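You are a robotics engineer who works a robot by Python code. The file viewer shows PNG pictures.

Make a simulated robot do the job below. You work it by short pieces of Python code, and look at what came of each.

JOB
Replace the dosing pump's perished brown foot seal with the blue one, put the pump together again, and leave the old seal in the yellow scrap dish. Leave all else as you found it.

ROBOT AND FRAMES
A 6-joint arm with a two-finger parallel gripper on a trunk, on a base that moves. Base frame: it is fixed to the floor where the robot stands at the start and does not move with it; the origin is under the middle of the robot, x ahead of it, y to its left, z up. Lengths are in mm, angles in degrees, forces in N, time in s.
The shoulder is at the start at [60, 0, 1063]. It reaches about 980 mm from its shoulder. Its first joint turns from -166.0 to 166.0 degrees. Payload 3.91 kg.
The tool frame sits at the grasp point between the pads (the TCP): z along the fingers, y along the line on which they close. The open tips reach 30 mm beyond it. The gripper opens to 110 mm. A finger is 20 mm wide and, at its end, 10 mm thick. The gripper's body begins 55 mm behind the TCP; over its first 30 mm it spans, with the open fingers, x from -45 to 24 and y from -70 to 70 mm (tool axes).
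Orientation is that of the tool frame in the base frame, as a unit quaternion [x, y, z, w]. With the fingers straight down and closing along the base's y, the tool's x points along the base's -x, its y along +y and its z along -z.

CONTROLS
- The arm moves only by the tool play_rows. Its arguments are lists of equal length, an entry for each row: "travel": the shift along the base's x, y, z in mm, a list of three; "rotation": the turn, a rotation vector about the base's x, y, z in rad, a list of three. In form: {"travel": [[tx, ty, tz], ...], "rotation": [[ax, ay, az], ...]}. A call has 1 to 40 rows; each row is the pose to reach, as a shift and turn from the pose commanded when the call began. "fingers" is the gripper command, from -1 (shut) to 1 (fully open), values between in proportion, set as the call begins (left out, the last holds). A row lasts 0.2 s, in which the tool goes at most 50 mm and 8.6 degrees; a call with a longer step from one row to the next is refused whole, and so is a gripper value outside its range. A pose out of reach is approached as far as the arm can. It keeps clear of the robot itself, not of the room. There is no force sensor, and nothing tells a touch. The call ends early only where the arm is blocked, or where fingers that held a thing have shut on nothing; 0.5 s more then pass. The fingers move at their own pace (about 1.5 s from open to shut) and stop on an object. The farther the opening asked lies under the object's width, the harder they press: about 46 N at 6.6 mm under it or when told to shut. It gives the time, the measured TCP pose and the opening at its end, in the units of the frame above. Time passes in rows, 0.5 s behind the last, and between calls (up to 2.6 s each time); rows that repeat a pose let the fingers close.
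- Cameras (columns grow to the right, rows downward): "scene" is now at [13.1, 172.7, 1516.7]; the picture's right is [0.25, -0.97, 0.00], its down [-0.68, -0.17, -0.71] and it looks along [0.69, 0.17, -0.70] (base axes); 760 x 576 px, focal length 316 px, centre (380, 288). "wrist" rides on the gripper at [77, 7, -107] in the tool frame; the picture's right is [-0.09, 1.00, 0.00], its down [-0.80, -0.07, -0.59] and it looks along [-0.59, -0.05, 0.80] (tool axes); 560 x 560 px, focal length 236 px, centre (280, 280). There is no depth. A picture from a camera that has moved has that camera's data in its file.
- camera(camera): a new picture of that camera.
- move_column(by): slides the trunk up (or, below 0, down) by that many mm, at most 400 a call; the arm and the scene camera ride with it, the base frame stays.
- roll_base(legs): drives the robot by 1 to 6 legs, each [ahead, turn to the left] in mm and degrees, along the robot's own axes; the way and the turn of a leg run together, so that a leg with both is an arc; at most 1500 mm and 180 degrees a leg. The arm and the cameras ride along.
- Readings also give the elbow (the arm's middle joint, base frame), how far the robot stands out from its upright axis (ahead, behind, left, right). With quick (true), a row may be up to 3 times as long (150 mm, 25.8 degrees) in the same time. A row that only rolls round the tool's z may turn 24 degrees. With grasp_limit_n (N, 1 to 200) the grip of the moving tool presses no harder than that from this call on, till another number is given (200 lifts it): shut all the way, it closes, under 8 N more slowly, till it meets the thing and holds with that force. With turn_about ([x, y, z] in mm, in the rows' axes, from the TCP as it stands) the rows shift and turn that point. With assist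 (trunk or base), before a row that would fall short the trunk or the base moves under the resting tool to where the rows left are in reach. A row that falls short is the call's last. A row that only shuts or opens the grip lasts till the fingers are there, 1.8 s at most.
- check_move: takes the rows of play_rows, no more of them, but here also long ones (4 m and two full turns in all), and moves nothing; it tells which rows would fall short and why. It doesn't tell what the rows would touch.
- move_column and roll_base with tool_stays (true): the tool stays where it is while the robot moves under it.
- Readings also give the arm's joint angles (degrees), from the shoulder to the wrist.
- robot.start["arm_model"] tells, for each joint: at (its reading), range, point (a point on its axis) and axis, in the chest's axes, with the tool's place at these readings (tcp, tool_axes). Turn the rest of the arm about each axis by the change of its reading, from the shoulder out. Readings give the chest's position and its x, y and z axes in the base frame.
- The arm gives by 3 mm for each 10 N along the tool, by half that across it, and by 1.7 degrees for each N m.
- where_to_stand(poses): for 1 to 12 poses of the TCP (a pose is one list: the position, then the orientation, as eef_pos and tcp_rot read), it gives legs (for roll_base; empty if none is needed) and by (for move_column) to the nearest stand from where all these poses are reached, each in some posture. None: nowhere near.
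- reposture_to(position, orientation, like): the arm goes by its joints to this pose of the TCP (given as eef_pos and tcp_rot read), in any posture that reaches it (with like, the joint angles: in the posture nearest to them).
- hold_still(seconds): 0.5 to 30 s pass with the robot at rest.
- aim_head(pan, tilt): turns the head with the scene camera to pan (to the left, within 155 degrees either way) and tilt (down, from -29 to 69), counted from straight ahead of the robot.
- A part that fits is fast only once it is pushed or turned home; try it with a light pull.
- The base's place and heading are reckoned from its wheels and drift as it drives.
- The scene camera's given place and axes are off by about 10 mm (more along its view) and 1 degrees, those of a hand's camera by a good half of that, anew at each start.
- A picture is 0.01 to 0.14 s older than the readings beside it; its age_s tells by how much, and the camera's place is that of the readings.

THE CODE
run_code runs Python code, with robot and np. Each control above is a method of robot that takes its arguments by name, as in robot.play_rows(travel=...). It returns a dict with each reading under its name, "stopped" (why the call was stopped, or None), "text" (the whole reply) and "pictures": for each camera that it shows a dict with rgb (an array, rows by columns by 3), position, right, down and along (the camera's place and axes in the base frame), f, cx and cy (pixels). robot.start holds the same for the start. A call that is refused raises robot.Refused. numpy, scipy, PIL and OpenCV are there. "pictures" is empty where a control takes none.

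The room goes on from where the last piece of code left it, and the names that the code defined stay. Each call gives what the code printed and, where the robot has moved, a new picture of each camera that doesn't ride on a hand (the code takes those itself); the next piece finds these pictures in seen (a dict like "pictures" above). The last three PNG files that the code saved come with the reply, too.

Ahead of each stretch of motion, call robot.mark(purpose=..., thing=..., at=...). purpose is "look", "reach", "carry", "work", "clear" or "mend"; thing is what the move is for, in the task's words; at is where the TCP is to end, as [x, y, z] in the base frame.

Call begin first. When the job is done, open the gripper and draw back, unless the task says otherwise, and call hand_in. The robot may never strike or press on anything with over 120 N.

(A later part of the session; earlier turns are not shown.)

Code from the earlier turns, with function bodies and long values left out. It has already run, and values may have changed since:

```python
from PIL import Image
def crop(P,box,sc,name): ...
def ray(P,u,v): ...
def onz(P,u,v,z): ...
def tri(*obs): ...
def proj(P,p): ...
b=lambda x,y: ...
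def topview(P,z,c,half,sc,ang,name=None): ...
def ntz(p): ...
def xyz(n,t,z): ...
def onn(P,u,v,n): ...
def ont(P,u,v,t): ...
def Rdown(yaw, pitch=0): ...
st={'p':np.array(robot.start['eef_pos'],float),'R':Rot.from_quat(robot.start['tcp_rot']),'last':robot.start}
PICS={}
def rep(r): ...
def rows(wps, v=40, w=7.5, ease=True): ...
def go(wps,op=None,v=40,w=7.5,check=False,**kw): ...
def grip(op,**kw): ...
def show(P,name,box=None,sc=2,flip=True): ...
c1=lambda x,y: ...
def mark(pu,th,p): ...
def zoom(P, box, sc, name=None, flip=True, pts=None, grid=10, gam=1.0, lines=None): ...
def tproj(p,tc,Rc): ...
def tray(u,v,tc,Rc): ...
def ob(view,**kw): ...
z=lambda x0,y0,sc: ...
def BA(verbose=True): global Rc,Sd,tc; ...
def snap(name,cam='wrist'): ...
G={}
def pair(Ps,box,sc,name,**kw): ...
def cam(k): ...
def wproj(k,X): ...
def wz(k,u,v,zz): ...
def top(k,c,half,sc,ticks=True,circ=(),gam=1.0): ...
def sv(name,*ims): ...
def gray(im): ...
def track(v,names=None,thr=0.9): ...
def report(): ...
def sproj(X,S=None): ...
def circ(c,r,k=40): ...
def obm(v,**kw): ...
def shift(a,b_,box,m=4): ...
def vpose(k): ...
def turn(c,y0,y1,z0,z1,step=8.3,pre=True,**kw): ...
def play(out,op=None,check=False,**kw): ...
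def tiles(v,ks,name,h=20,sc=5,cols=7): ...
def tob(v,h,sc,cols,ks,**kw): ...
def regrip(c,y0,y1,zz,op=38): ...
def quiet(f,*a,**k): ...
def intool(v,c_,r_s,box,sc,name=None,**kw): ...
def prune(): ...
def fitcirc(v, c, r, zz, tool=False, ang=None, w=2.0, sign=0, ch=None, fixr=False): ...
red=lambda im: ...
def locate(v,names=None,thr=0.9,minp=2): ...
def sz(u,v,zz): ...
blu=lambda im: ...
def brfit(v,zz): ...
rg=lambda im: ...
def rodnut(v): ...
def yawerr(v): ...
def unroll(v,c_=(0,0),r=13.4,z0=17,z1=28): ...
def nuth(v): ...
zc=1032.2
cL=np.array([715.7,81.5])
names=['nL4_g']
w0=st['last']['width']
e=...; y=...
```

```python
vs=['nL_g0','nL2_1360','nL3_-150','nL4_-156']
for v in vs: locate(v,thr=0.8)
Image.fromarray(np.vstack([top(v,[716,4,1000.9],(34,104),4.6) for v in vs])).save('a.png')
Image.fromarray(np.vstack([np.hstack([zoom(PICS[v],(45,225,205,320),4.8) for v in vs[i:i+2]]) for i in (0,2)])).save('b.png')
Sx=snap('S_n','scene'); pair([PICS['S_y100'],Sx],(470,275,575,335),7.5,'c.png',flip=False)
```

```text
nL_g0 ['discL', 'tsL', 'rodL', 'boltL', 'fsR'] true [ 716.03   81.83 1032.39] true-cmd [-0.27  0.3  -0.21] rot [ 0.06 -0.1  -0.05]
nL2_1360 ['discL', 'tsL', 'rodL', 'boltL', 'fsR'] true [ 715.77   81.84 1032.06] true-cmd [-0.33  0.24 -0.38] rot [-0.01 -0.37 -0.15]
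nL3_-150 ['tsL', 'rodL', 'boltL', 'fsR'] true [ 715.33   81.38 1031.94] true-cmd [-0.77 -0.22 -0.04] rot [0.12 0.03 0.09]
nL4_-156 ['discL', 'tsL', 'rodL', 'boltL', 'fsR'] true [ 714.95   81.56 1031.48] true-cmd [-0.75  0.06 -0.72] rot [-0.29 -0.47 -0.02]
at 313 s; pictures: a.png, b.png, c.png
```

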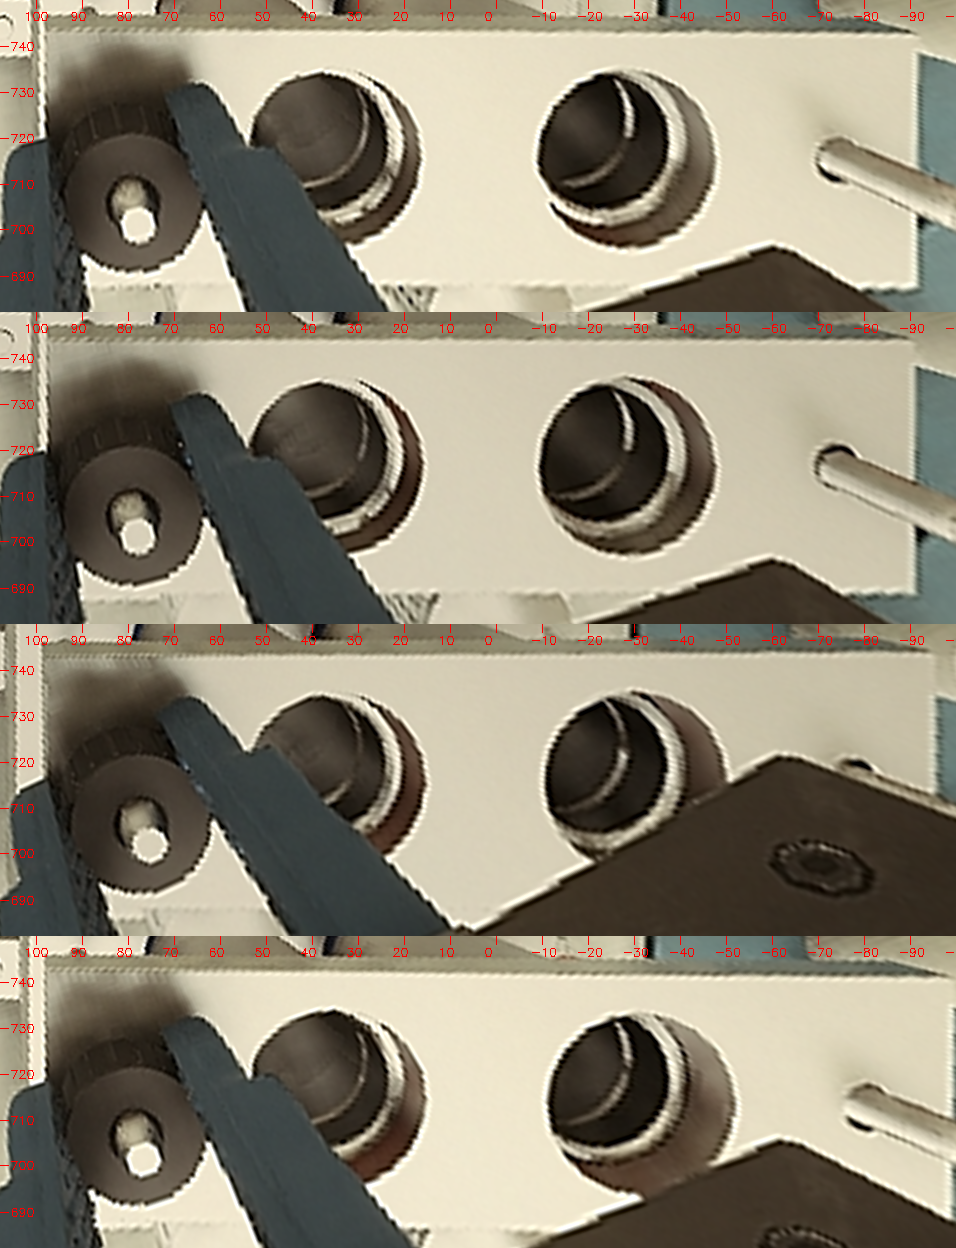

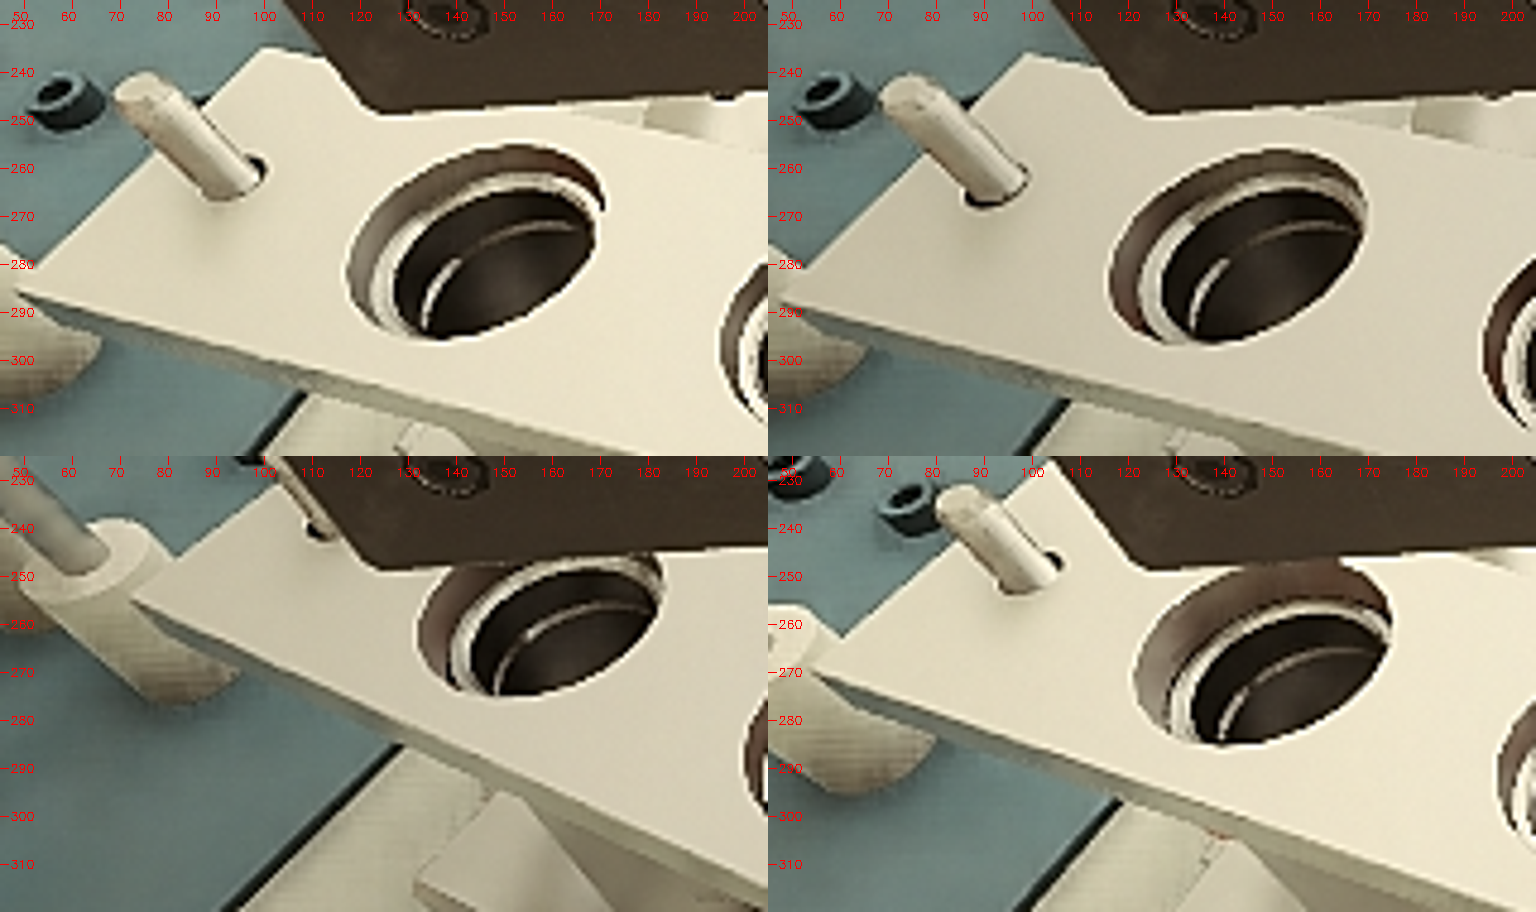

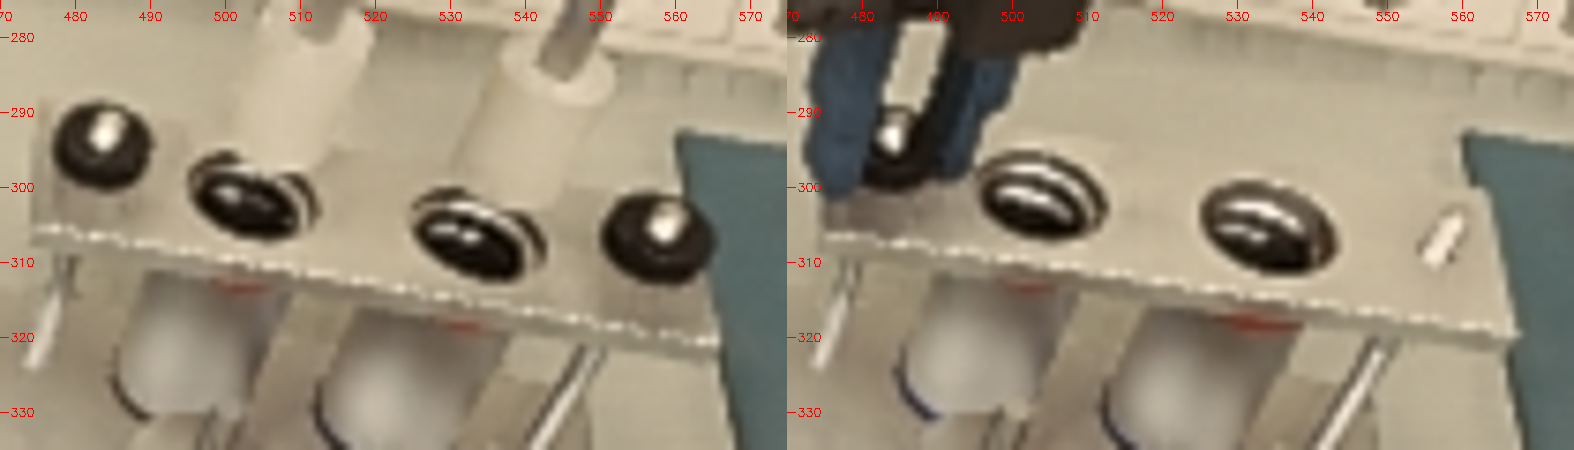

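```python
vs=['nL3_g','nL3_-15','nL3_-30','nL3_-45','nL4_g','nL4_-30']
for v in vs: quiet(locate,v,thr=0.8)
Image.fromarray(np.vstack([np.hstack([top(v,[716,-25,1000.9],(34,80),4.8) for v in vs[i:i+2]]) for i in (0,2,4)])).save('a.png')
```

```text
at 313 s; pictures: a.png
```

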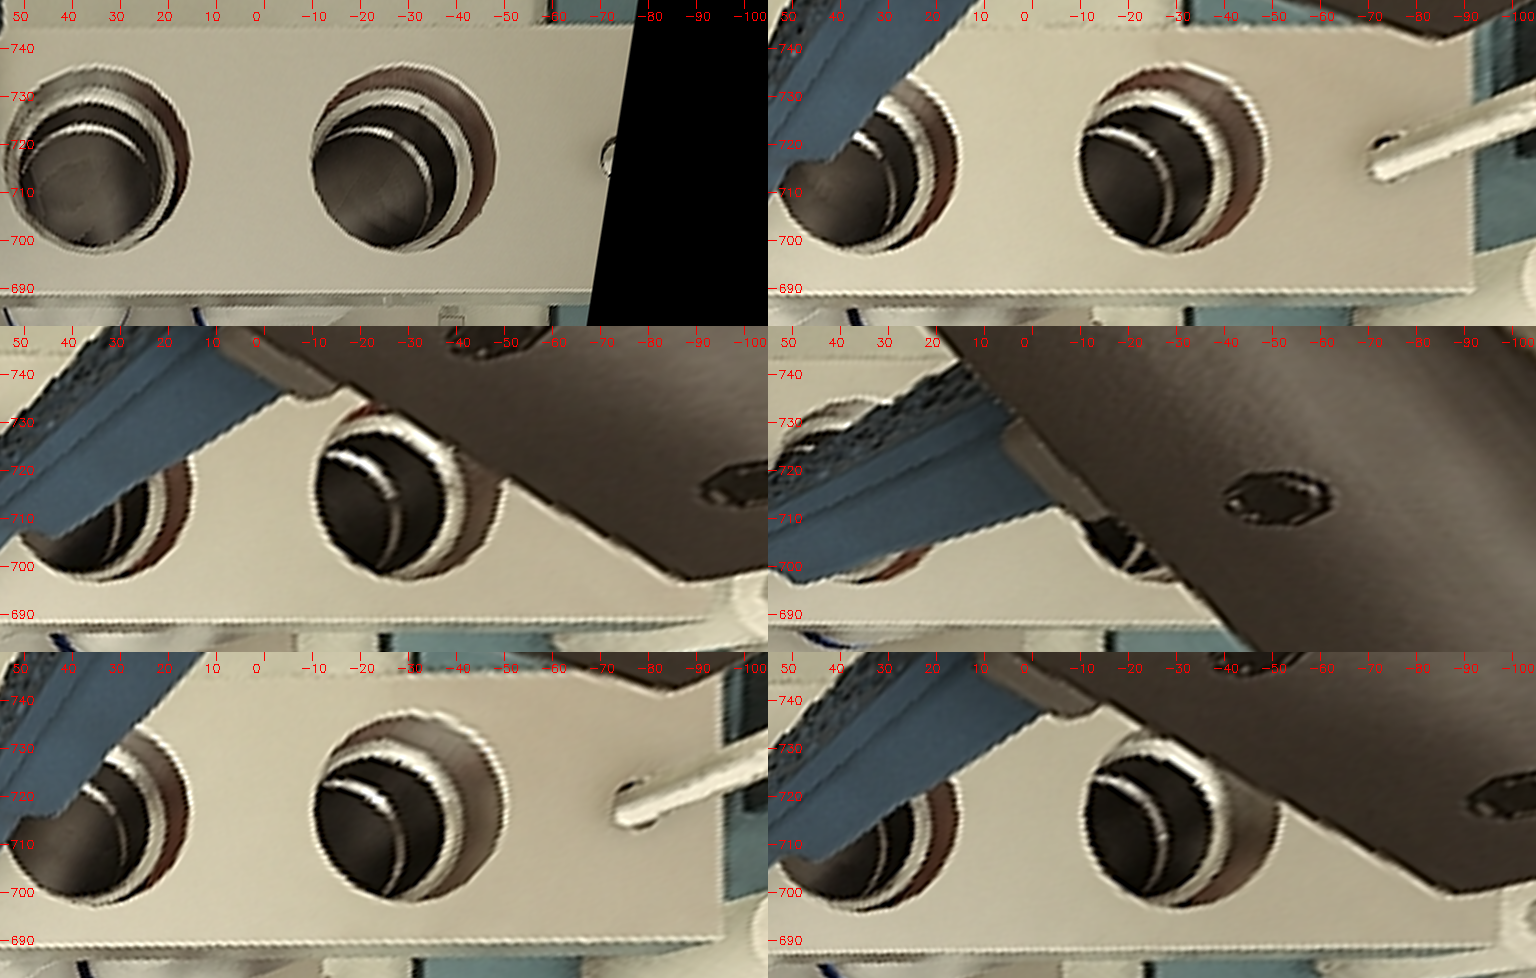

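```python
mark('mend','left black nut',xyz(cL[0],cL[1],1032.6))
turn(cL,-156,94,1031.8,1032.6,step=20,pre=False); snap('nL5'); locate('nL5',thr=0.8); print(nuth('nL5'))
Sx=snap('S_n2','scene'); pair([PICS['S_y100'],Sx],(470,275,575,335),7.5,'c.png',flip=False); show(PICS['nL5'],'a.png',(180,240,420,560),3.5)
```

```text
t 316.4 ntz [ 716.73   81.85 1032.  ] cmd [ 715.7   81.5 1032.6] rot err [-0.3   0.17  0.29] w 24.9 stop None J [-8.8, 20.3, 0.0, 105.7, -0.1, 54.3, -84.4]
nL5 eef-cmd [ 1.03  0.35 -0.6 ] cam-cmd [-0.2   2.16  0.56] rot [-0.18  0.37  0.18]
nL5 ['mLBR', 'ringLR', 'vL'] true [ 715.97   82.34 1032.65] true-cmd [0.27 0.84 0.05] rot [-0.15  0.37  0.22]
5.9
at 316 s; pictures: scene, c.png, a.png
```

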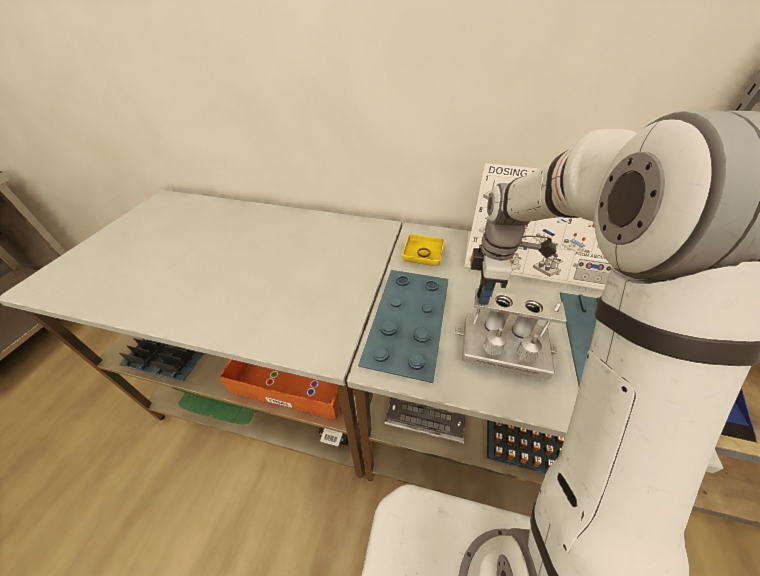

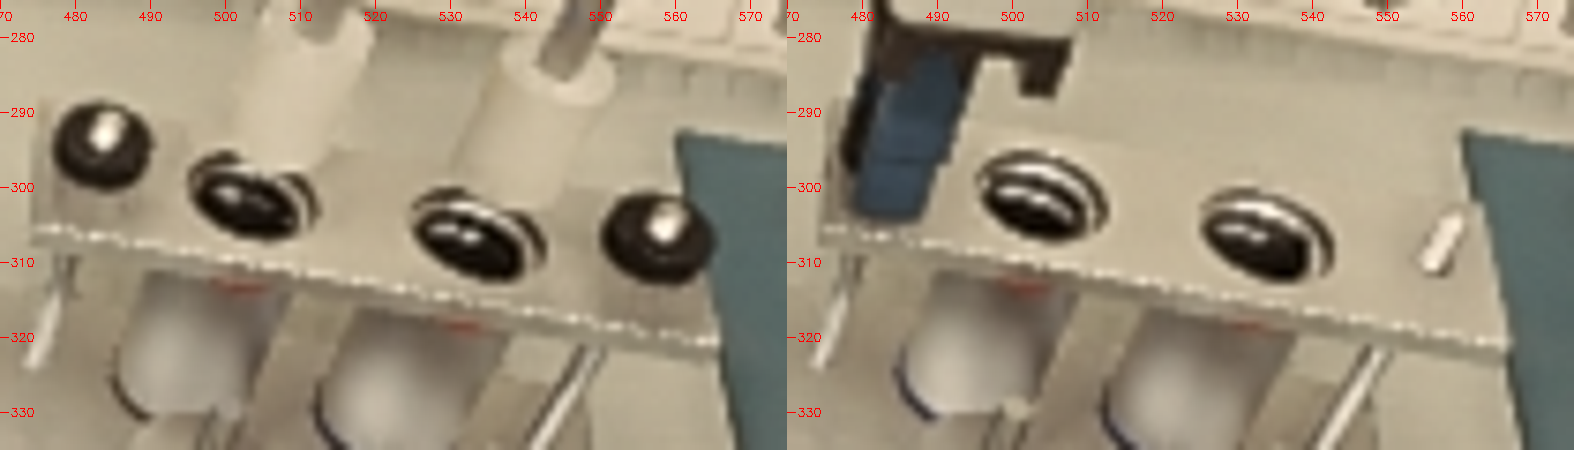

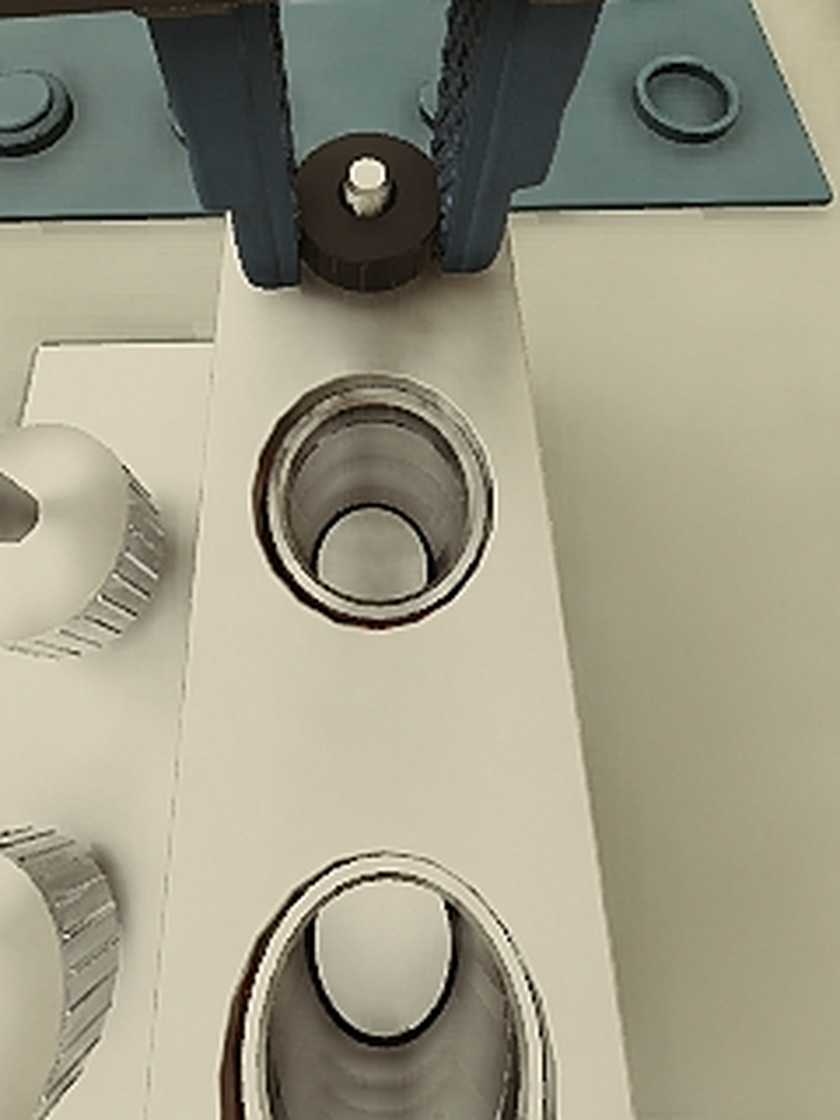

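```python
mark('clear','left black nut',xyz(cL[0],cL[1],1066))
grip(40)
mark('reach','right black nut',xyz(575,-234.2,916))
go([(xyz(cL[0],cL[1],1062),Rdown(94)),(xyz(680,10,1074),Rdown(72)),(xyz(590,-200,1040),Rdown(18)),(xyz(575,-234.2,960),Rdown(0)),(xyz(575,-234.2,936),Rdown(0))],v=[16,35,38,32,14],w=8.4)
snap('nR2_pre'); locate('nR2_pre',thr=0.8)
f=fitcirc('nR2_pre',(575,-234.2),13.4,900.4,ang=range(-80,81,3),ch=rg,sign=-1,fixr=True); p=cam('nR2_pre')[0]; print(f,p)
d=f[:2]-[0.4,0]-p[:2]; print(d)
if np.linalg.norm(d)<3:
    tg=np.array([575+d[0],-234.2+d[1],916.0])
    go([(xyz(*tg),Rdown(0))],v=8)
    grip(0,grasp_limit_n=40); snap('nR2_grip'); print(vpose('nR2_grip')[0],shift('nR_set','nR2_grip',(270,272,300,328)))
    if 23<st['last']['width']<28:
        mark('carry','right black nut',xyz(716,-74.2,1038))
        go([(xyz(tg[0],tg[1],928),Rdown(0)),(xyz(576,-233,960),Rdown(8)),(xyz(590,-215,1030),Rdown(45)),(xyz(670,-135,1072),Rdown(110)),(xyz(715.8,-74.2,1070),Rdown(160)),(xyz(715.8,-74.2,1059),Rdown(160))],v=[6,25,32,35,30,5],w=8.4)
        snap('nR2_up'); locate('nR2_up',thr=0.8); show(PICS['nR2_up'],'a.png'); tiles('nR2_up',['rodL','boltR','vL','big1','big2'],'b.png',h=18,sc=8,cols=5)
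        print(fitcirc('nR2_up',(0,0),13.3,15.5,True,range(125,236,2),sign=1,fixr=True,w=2.5),fitcirc('nL2_up',(0,0),13.3,15.5,True,range(125,236,2),sign=1,fixr=True,w=2.5))
```

```text
t 317.1 ntz [ 717.13   82.   1031.6 ] cmd [ 715.7   81.5 1032.6] rot err [-0.3   0.17  0.29] w 39.9 stop None J [-8.8, 20.4, 0.0, 105.7, -0.2, 54.3, -84.5]
t 320.9 ntz [ 575.74 -232.55  935.8 ] cmd [ 575.  -234.2  936. ] rot err [-0.03  0.11  0.11] w 39.9 stop None J [34.8, 20.6, 0.0, 124.8, 0.2, 34.8, -34.1]
nR2_pre eef-cmd [ 0.74  1.65 -0.2 ] cam-cmd [-0.49  0.97  0.55] rot [ 0.16  0.18 -0.1 ]
nR2_pre ['mRFL', 'pin1', 'pin3'] true [ 574.9  -232.63  935.72] true-cmd [-0.1   1.57 -0.28] rot [ 0.16  0.18 -0.1 ]
[ 575.87 -233.54   13.4     0.17] [ 574.9  -232.63  935.72]
[ 0.58 -0.91]
t 321.8 ntz [ 576.17 -235.63  917.1 ] cmd [ 575.58 -235.11  916.  ] rot err [0.   0.   0.11] w 39.9 stop None J [34.9, 23.0, 0.0, 125.1, 0.1, 31.9, -34.2]
t 322.7 ntz [ 575.58 -235.24  915.7 ] cmd [ 575.58 -235.11  916.  ] rot err [ 0.03 -0.11 -0.12] w 25.9 stop None J [34.9, 23.1, 0.0, 125.1, 0.0, 31.8, -34.1]
nR2_grip eef-cmd [-0.   -0.13 -0.3 ] cam-cmd [-0.39 -1.06 -0.24] rot [-0.06  0.05 -0.04]
[ 575.44 -235.51  915.86] (0.125, -0.625, 0.95)
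t 328.5 ntz [ 715.54  -75.09 1057.4 ] cmd [ 715.8  -74.2 1059. ] rot err [-0.34 -0.13 -0.03] w 25.9 stop None J [9.3, 18.1, 0.0, 104.5, -0.4, 57.3, -168.3]
nR2_up eef-cmd [-0.26 -0.89 -1.6 ] cam-cmd [-1.21  0.5  -0.41] rot [-0.31 -0.12  0.04]
nR2_up ['discL', 'mRFL', 'big1', 'big2', 'sm1', 'pin1', 'pin2', 'pin3', 'boltR'] true [ 715.19  -73.93 1058.61] true-cmd [-0.61  0.27 -0.39] rot [-0.34 -0.1  -0.03]
[-0.45  0.17 13.3   0.19] [ 0.06  0.24 13.3   0.09]
at 328 s; pictures: scene, a.png, b.png
```

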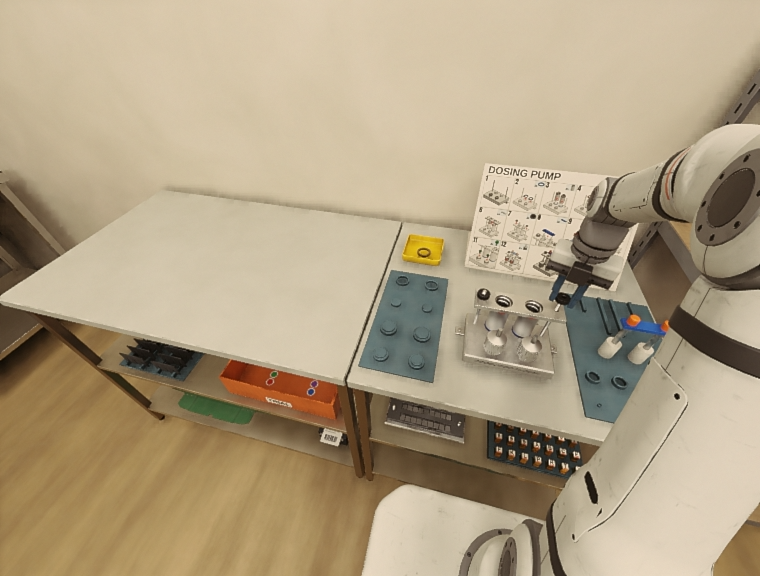

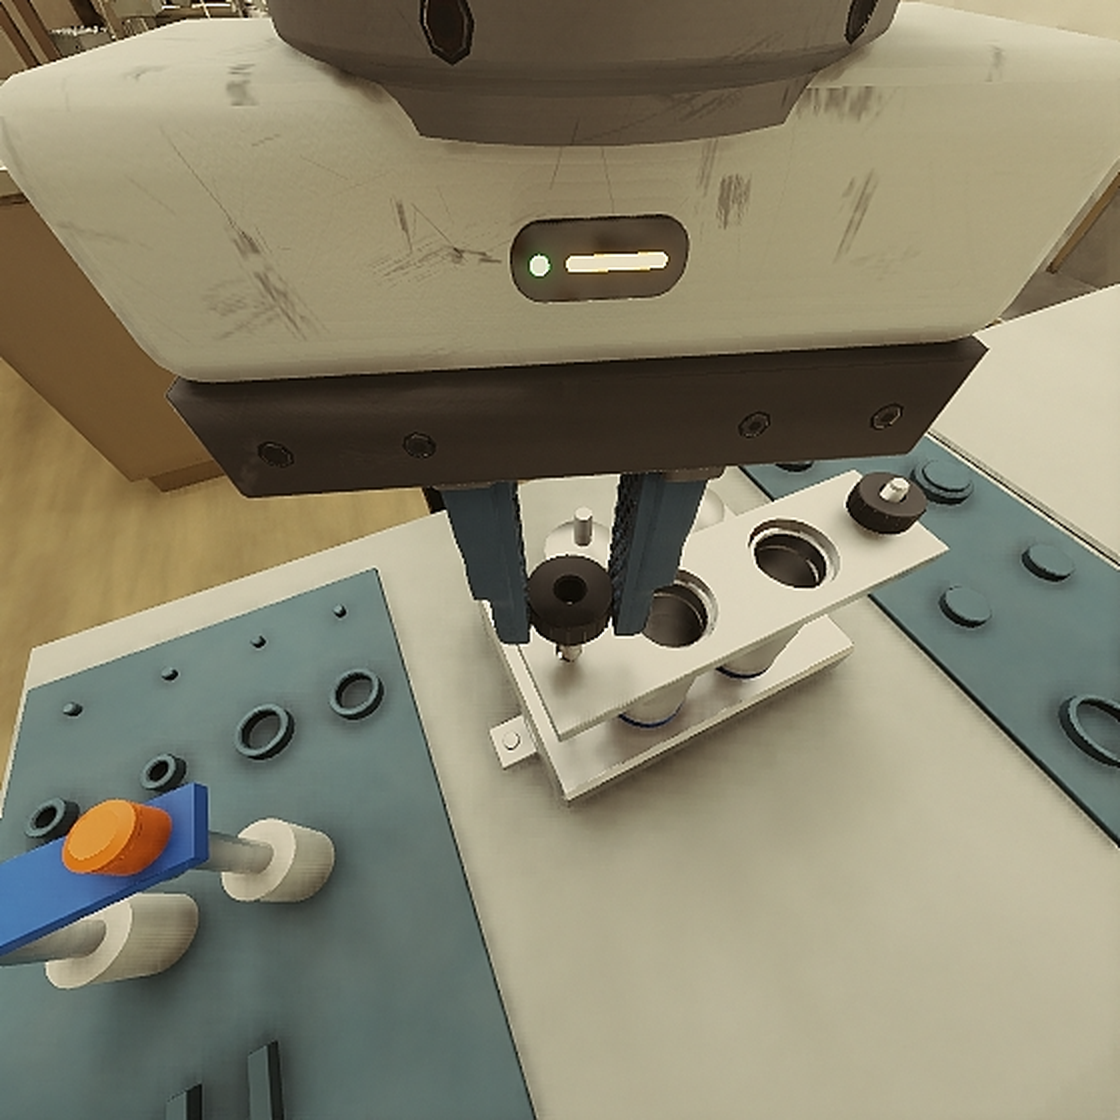

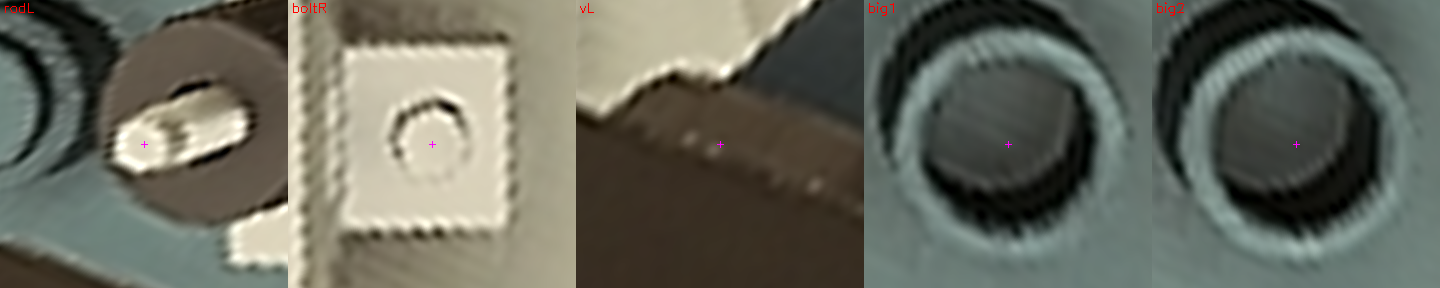

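```python
cR=np.array([716.2,-74.2])
go([(xyz(716.4,-74.2,1056),Rdown(160)),(xyz(716.4,-74.2,1049),Rdown(160)),(xyz(716.3,-74.2,1035.5),Rdown(160))],v=[3,2,3.4])
snap('nR2_on'); p=locate('nR2_on',thr=0.8)
if p[2]<1039:
    mark('work','right black nut',xyz(cR[0],cR[1],1032.3))
    turn(cR,160,-178,1035.5,1034.6,step=20,pre=False); tt=338; e='nR2_338'; snap(e); h=nuth(e); print(tt,h,rodnut(e),rodnut('nR2_on'))
    zc=1036.2
    if 1.5<h<3:
        for i in range(3):
            quiet(regrip,cR,-178,160,zc); g=f'nR2_g{tt}'; quiet(snap,g)
            quiet(turn,cR,160,-178,zc,zc-1.3,step=(22 if i<2 else 17),pre=False); tt+=338
            e=f'nR2_{tt}'; quiet(snap,e); print(tt,nuth(g),nuth(e),yawerr(e),st['last']['width']); zc-=1.17
    pair(['nR2_on',e,'nR_g2'],(250,265,320,335),7.5,'a.png',gam=0.7)
```

```text
t 330.7 ntz [ 717.18  -74.43 1037.2 ] cmd [ 716.3  -74.2 1035.5] rot err [-0.33 -0.24 -0.03] w 25.8 stop None J [9.2, 19.7, 0.0, 105.9, -0.4, 54.3, -168.2]
nR2_on eef-cmd [ 0.88 -0.23  1.7 ] cam-cmd [-1.88  0.91  1.61] rot [-0.32 -0.09 -0.06]
nR2_on ['discL', 'mRFL', 'big1', 'big2', 'sm1', 'pin1', 'pin2', 'pin3', 'boltR'] true [ 715.97  -73.86 1037.1 ] true-cmd [-0.33  0.34  1.6 ] rot [-0.39 -0.06 -0.02]
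t 334.6 ntz [ 715.66  -74.38 1035.4 ] cmd [ 716.2  -74.2 1034.6] rot err [-0.03 -0.36 -0.01] w 25.8 stop None J [9.3, 19.7, 0.0, 106.1, -0.2, 53.9, 169.6]
nR2_338 eef-cmd [-0.54 -0.18  0.8 ] cam-cmd [-1.14  0.48  1.77] rot [-0.26 -0.39 -0.01]
338 2.2 (np.float64(276.9), np.float64(11.1)) (np.float64(277.5), np.float64(11.7))
676 16.0 3.13 0.13 26.7
1014 3.03 4.26 0.05 25.6
1352 4.34 5.88 0.06 25.1
at 363 s; pictures: scene, a.png
```

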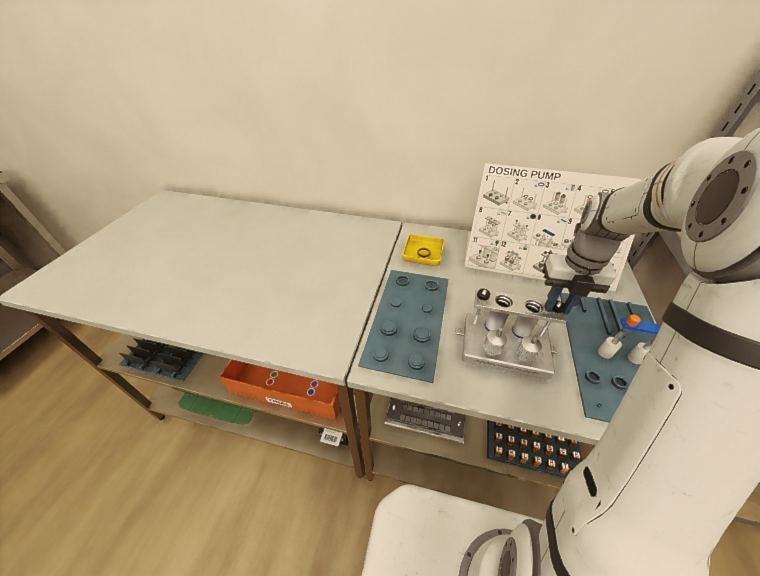

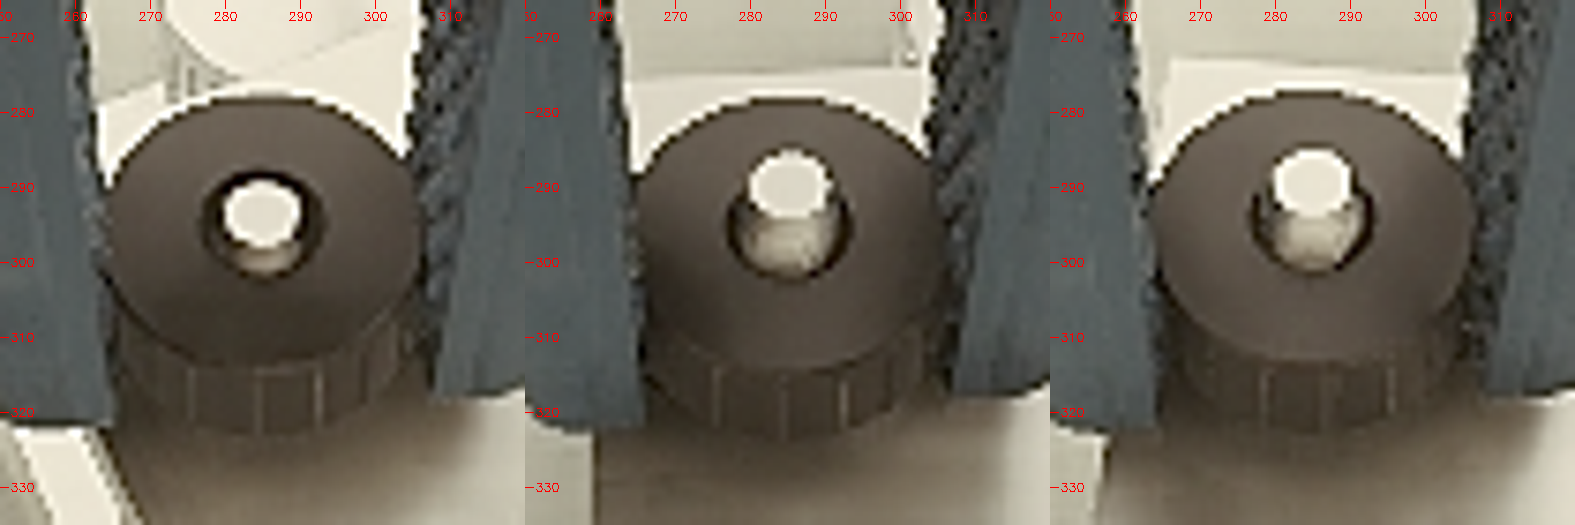

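```python
zc=1032.4
regrip(cR,-178,2,zc); snap('nR3_g'); y=2; names=['nR3_g']; w0=st['last']['width']
for d in [70]+[15]*4:
    quiet(turn,cR,y,y-d,zc,zc-d/360*1.25,step=(10 if d>20 else 5),pre=False); y-=d; zc-=d/360*1.25
    e=f'nR3_{y}'; quiet(snap,e); names.append(e); print(1354-y,yawerr(e),nuth(e),st['last']['width'],shift('nR3_g',e,(272,314,298,321)))
    if yawerr(e)>1.1 or st['last']['width']-w0>0.5: break
Image.fromarray(np.vstack([unroll(v,(0.5,0)) for v in names])).resize((960,110*len(names))).save('a.png')
```

```text
t 363.7 ntz [ 715.46  -75.28 1032.3 ] cmd [ 716.2  -74.2 1032.4] rot err [-0.31 -0.19 -0.01] w 37.7 stop None J [9.3, 20.0, 0.0, 106.3, -0.4, 53.6, 169.8]
t 365.9 ntz [ 716.95  -74.21 1031.9 ] cmd [ 716.2  -74.2 1032.4] rot err [-0.05  0.22  0.36] w 38.2 stop None J [9.5, 20.2, 0.0, 106.0, 0.1, 54.0, -11.0]
t 366.8 ntz [ 717.04  -74.26 1032.  ] cmd [ 716.2  -74.2 1032.4] rot err [-0.03  0.11 -0.01] w 24.9 stop None J [9.4, 20.2, 0.0, 106.0, 0.1, 53.9, -10.7]
nR3_g eef-cmd [ 0.84 -0.06 -0.4 ] cam-cmd [-0.43 -0.23  0.26] rot [ 0.11  0.11 -0.04]
1422 0.1 5.65 24.9 (0.0, 0.0, 0.79)
1437 0.49 5.78 24.9 (-0.125, 0.0, 0.78)
1452 0.11 5.82 24.9 (-0.125, 0.0, 0.74)
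1467 0.11 6.07 24.9 (0.25, 0.125, 0.68)
1482 0.08 6.21 24.9 (0.375, -0.125, 0.59)
at 372 s; pictures: scene, a.png
```

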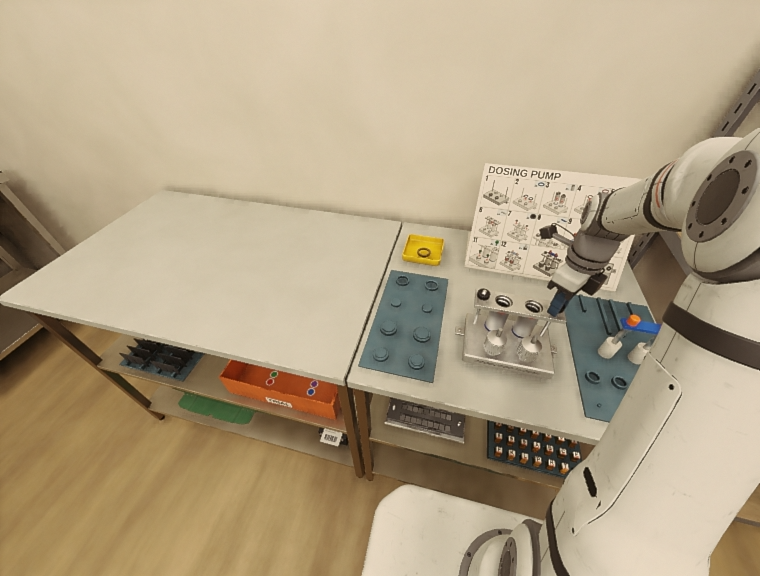

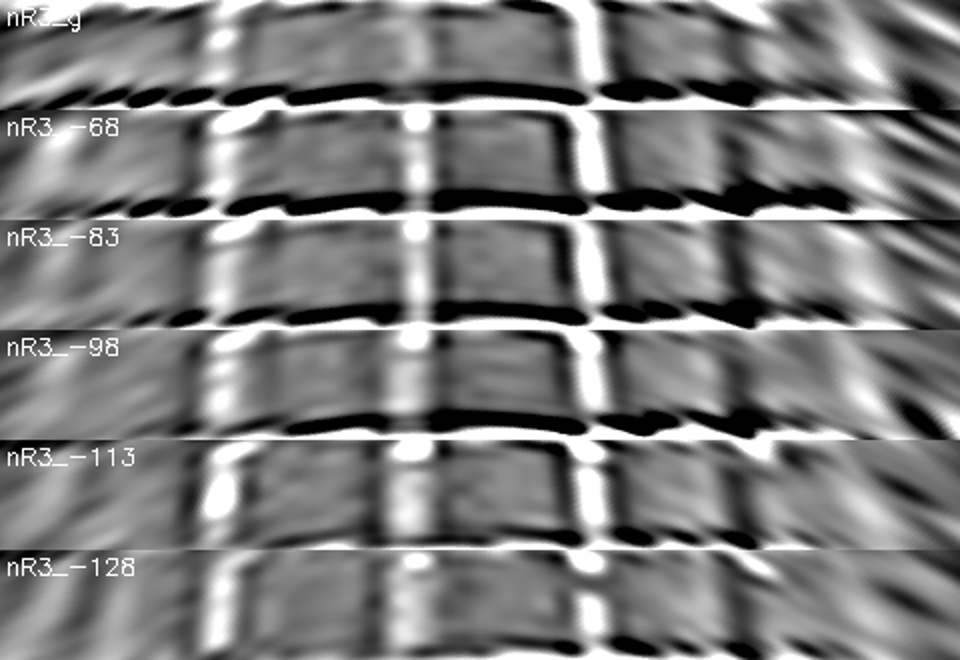

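```python
for d in [16]*3:
    quiet(turn,cR,y,y-d,zc,zc-d/360*1.25,step=5.5,pre=False); y-=d; zc-=d/360*1.25
    e=f'nR3_{y}'; quiet(snap,e); names.append(e); print(1354-y,yawerr(e),nuth(e),st['last']['width'],shift('nR3_g',e,(272,314,298,321)),st['last']['joint angles'][-1]+y)
    if yawerr(e)>1.1 or st['last']['width']-w0>0.5: break
Image.fromarray(np.vstack([unroll(v,(0.5,0)) for v in names[4:]])).resize((960,110*len(names[4:]))).save('a.png')
vs=['nR_g2','nR2_1352',e]
for v in vs: locate(v,thr=0.8)
Image.fromarray(np.vstack([top(v,[716,4,1000.9],(34,104),5.5) for v in vs])).save('b.png')
```

```text
1498 0.42 6.47 24.9 (0.0, -0.875, 0.63) -8.900000000000006
1514 0.52 6.38 24.9 (0.0, -0.875, 0.65) -8.900000000000006
1530 0.75 6.47 24.9 (0.0, -1.0, 0.67) -9.300000000000011
nR_g2 ['r1n', 'big1', 'big2', 'pin2'] true [ 715.38  -73.99 1032.77] true-cmd [-0.92  0.21 -0.23] rot [-0.2  -0.16  0.15]
nR2_1352 ['big1', 'big2', 'pin1', 'pin2', 'pin3'] true [ 715.19  -74.19 1032.4 ] true-cmd [-1.01  0.01 -0.16] rot [0.02 0.05 0.08]
nR3_-176 ['r1n', 'big1', 'big2', 'pin1', 'pin2', 'pin3'] true [ 714.87  -73.93 1031.81] true-cmd [-1.33  0.27  0.03] rot [-0.07  0.05  0.98]
at 375 s; pictures: scene, a.png, b.png
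```

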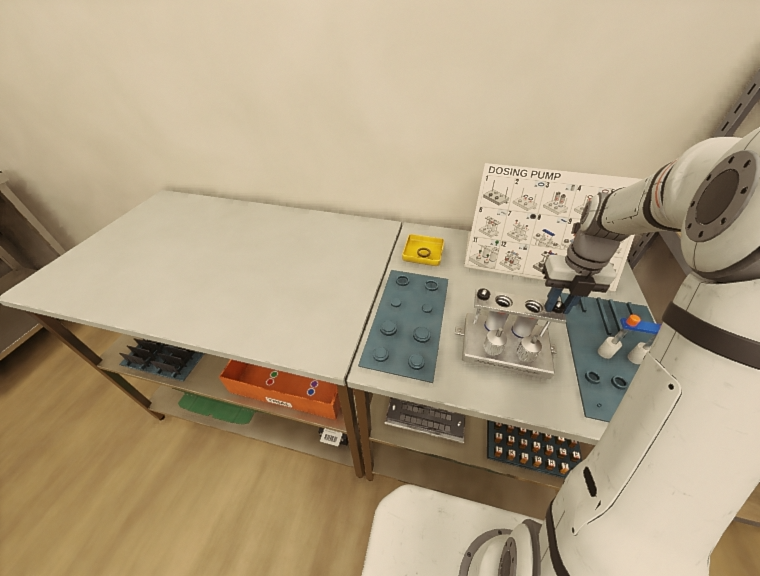

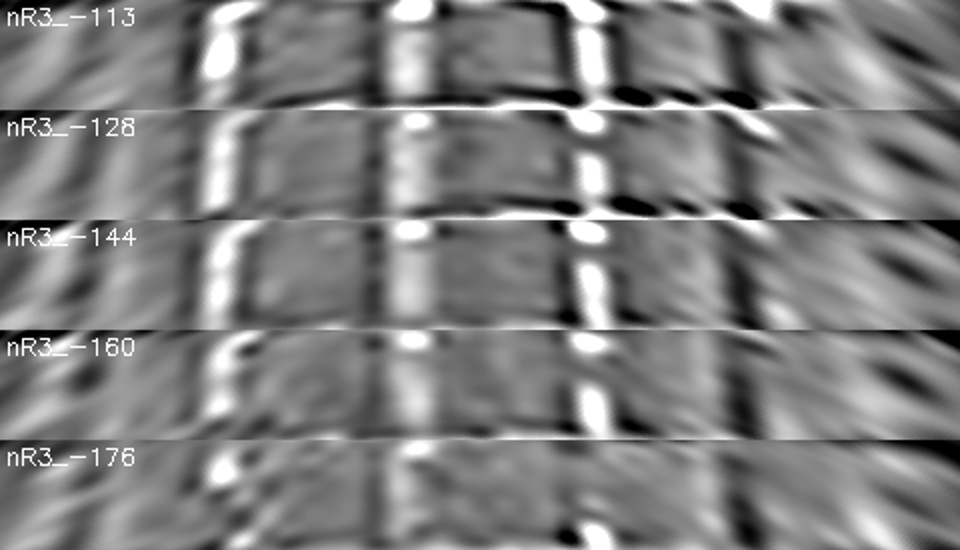

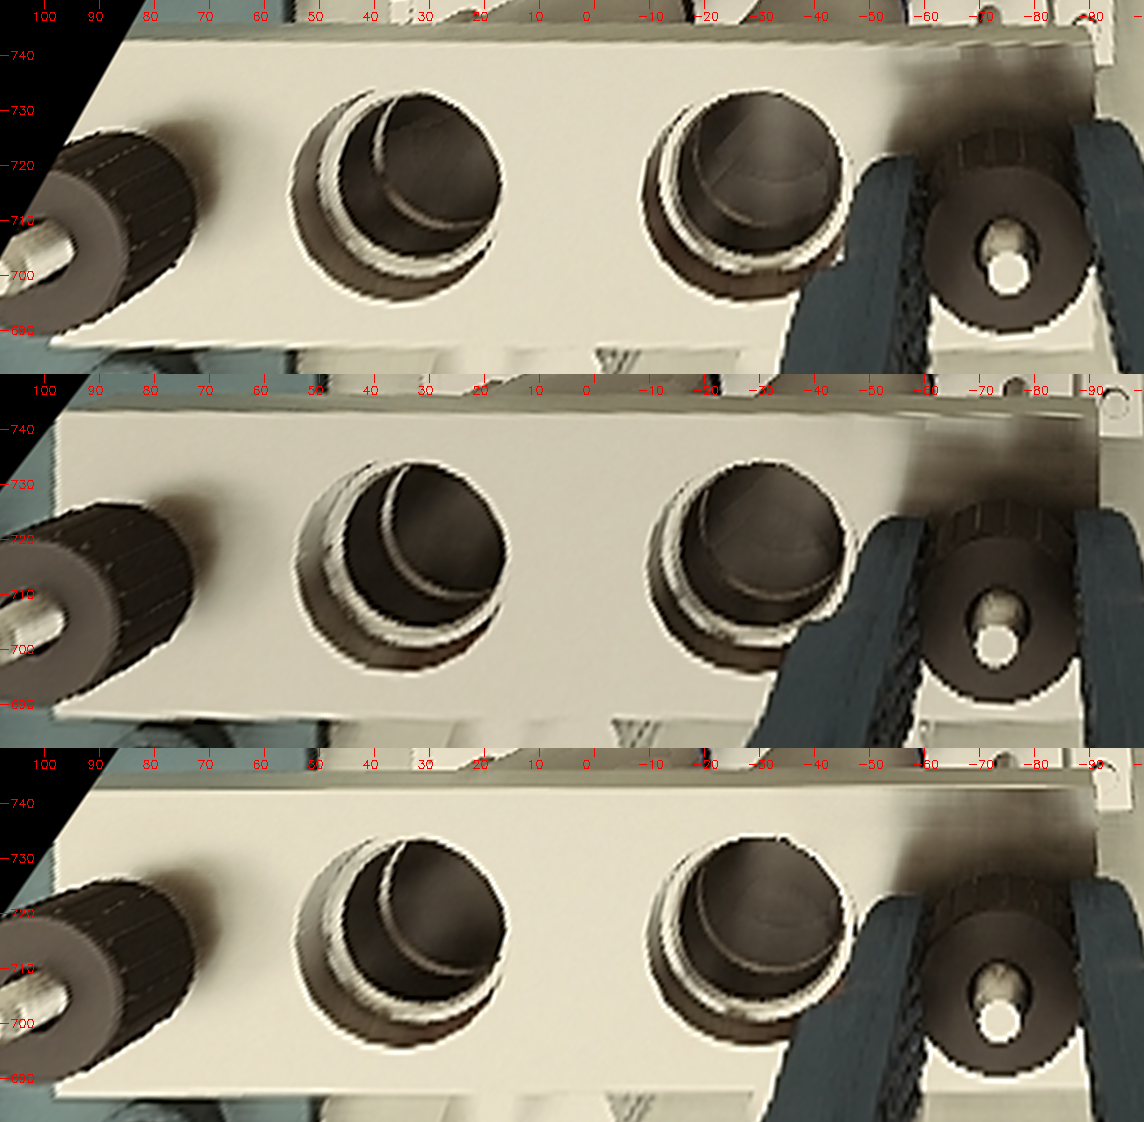

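```python
play([(xyz(cR[0],cR[1],zc+1.7),Rdown(-175.3)),(xyz(cR[0],cR[1],zc+3.5),Rdown(-175.3))]); snap('nR_chk'); locate('nR_chk',thr=0.8); print(nuth('nR_chk'))
mark('clear','right black nut',xyz(cR[0],cR[1],1062))
grip(40)
mark('reach','left black nut',xyz(cL[0],cL[1],1032.3))
cL=np.array([715.9,81.5]); zc=1032.3
go([(xyz(cR[0],cR[1],1062),Rdown(-165)),(xyz(716,5,1070),Rdown(-125)),(xyz(cL[0],cL[1],1062),Rdown(-90)),(xyz(cL[0],cL[1],zc),Rdown(-86))],v=[16,30,30,11],w=8.4)
grip(0); snap('nL6_g'); y=-86; names=['nL6_g']; w0=st['last']['width']; print(nuth('nL6_g'),yawerr('nL6_g'))
mark('work','left black nut',xyz(cL[0],cL[1],1032.1))
for d in [16]*4:
    quiet(turn,cL,y,y-d,zc,zc-d/360*1.25,step=5.5,pre=False); y-=d; zc-=d/360*1.25
    e=f'nL6_{y}'; quiet(snap,e); names.append(e); print(-86-y,yawerr(e),nuth(e),st['last']['width'],shift('nL6_g',e,(272,314,298,321)),st['last']['joint angles'][-1]+y)
    if yawerr(e)>0.72 or st['last']['width']-w0>0.5: break
Image.fromarray(np.vstack([unroll(v,(0.5,0)) for v in names])).resize((960,110*len(names))).save('a.png')
```

```text
t 375.7 ntz [ 716.37  -74.27 1031.6 ] cmd [ 716.2   -74.2  1035.28] rot err [ 0.    0.   -0.09] w 24.9 stop None J [9.4, 20.0, 0.0, 106.3, 0.0, 53.6, 166.8]
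nR_chk eef-cmd [ 0.17 -0.07 -3.68] cam-cmd [-1.8   0.83 -3.2 ] rot [-0.06 -0.02 -0.09]
nR_chk ['r1n', 'big1', 'big2', 'pin1', 'pin2', 'pin3'] true [ 715.14  -73.89 1031.94] true-cmd [-1.06  0.31 -3.35] rot [-0.08  0.05  0.07]
6.44
t 376.5 ntz [ 717.75  -73.7  1034.3 ] cmd [ 716.2   -74.2  1035.28] rot err [ 0.    0.   -0.09] w 40.2 stop None J [9.4, 20.0, 0.0, 105.9, 0.0, 54.1, 166.9]
t 379.9 ntz [ 716.33   81.49 1032.5 ] cmd [ 715.9   81.5 1032.3] rot err [ 0.26 -0.02  0.03] w 40.2 stop None J [-8.7, 20.1, 0.0, 106.1, 0.1, 53.7, 95.4]
t 381.0 ntz [ 716.24   81.75 1032.5 ] cmd [ 715.9   81.5 1032.3] rot err [0.   0.   0.19] w 24.8 stop None J [-8.8, 20.2, 0.0, 106.0, 0.0, 53.8, 95.4]
nL6_g eef-cmd [0.34 0.25 0.2 ] cam-cmd [-0.49 -0.56  0.84] rot [0.06 0.   0.22]
5.61 0.22
16 0.46 5.68 24.8 (0.0, 0.0, 0.93) 9.099999999999994
32 0.66 5.86 24.8 (4.0, 4.0, 0.86) 8.799999999999997
48 0.48 6.21 25.3 (4.0, 3.875, 0.75) 8.900000000000006
64 0.59 6.31 25.4 (1.0, 3.25, 0.52) 8.599999999999994
at 385 s; pictures: scene, a.png
```

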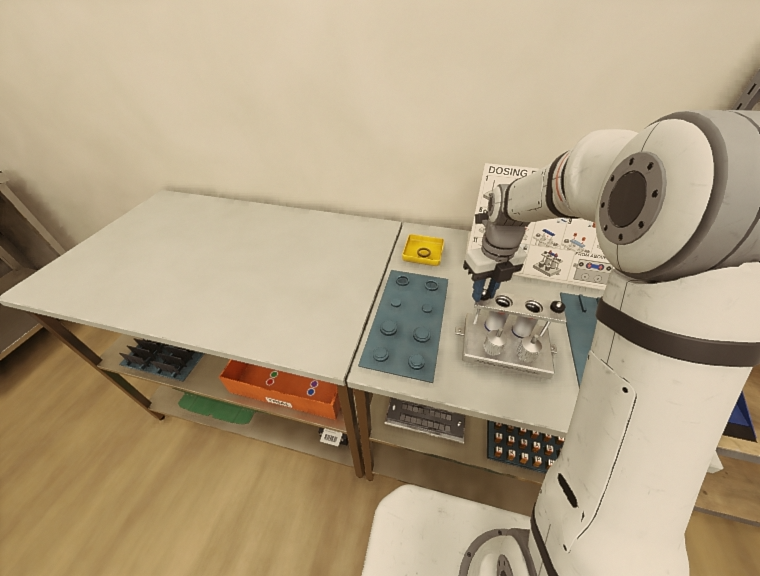

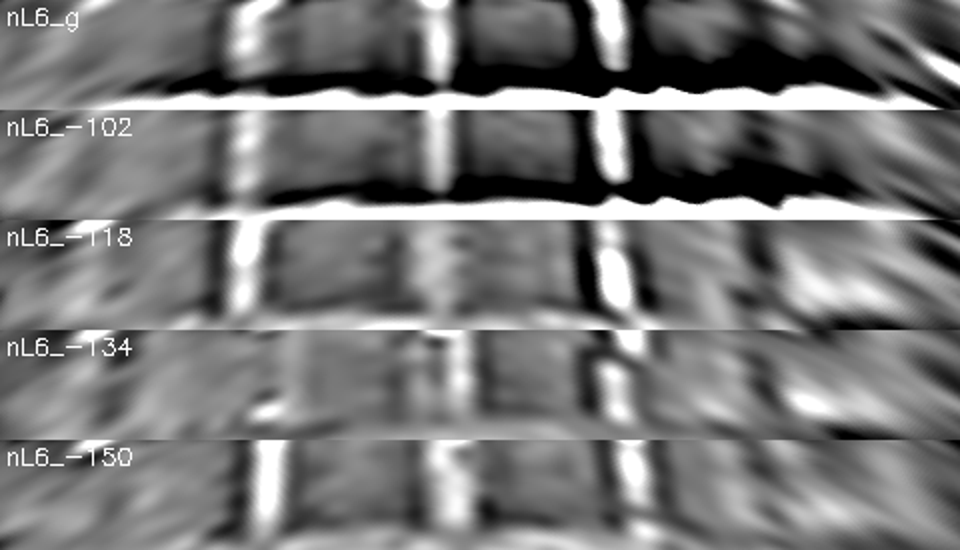

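```python
print(ntz(st['p']), {k:(ntz(v) if np.shape(v)==(3,) else v) for k,v in G.items()})
snap('z_now'); snap('z_now_s','scene')
show(PICS['z_now'],'a.png'); show(PICS['z_now_s'],'b.png')
```

```text
[ 715.9    81.5  1032.08] {'capL': array([ 665.3 , -274.68, 1069.78]), 'yoke': array([ 650.87, -303.81, 1055.78]), 'yoke_mat': array([ 540.14, -538.05, 1015.88]), 'nutR': array([ 615.79, -373.16, 1032.2 ]), 'pin2': array([ 419.94, -457.55,  916.8 ]), 'nutL': array([ 682.44, -232.4 , 1032.6 ]), 'pin1': array([ 442.29, -410.05,  916.6 ]), 'br': array([ 649.04, -302.82, 1019.5 ]), 'br_mat': array([ 682.21, -569.14,  922.  ]), 'red': array([ 662.81, -273.93, 1013.  ]), 'red_mat': array([686.47, -99.85, 919.  ]), 'bar': array([ 662.76, -273.8 ,  988.  ]), 'bar_mat': array([ 767.61, -138.09,  958.  ]), 'seal': array([ 662.21, -273.32,  940.  ]), 'blue': array([649.04,  11.2 , 923.8 ])}
z_now eef-cmd [0.83 0.13 0.22] cam-cmd [-2.03  1.93 -0.3 ] rot [ 0.26 -0.08  0.59]
at 385 s; pictures: a.png, b.png
```

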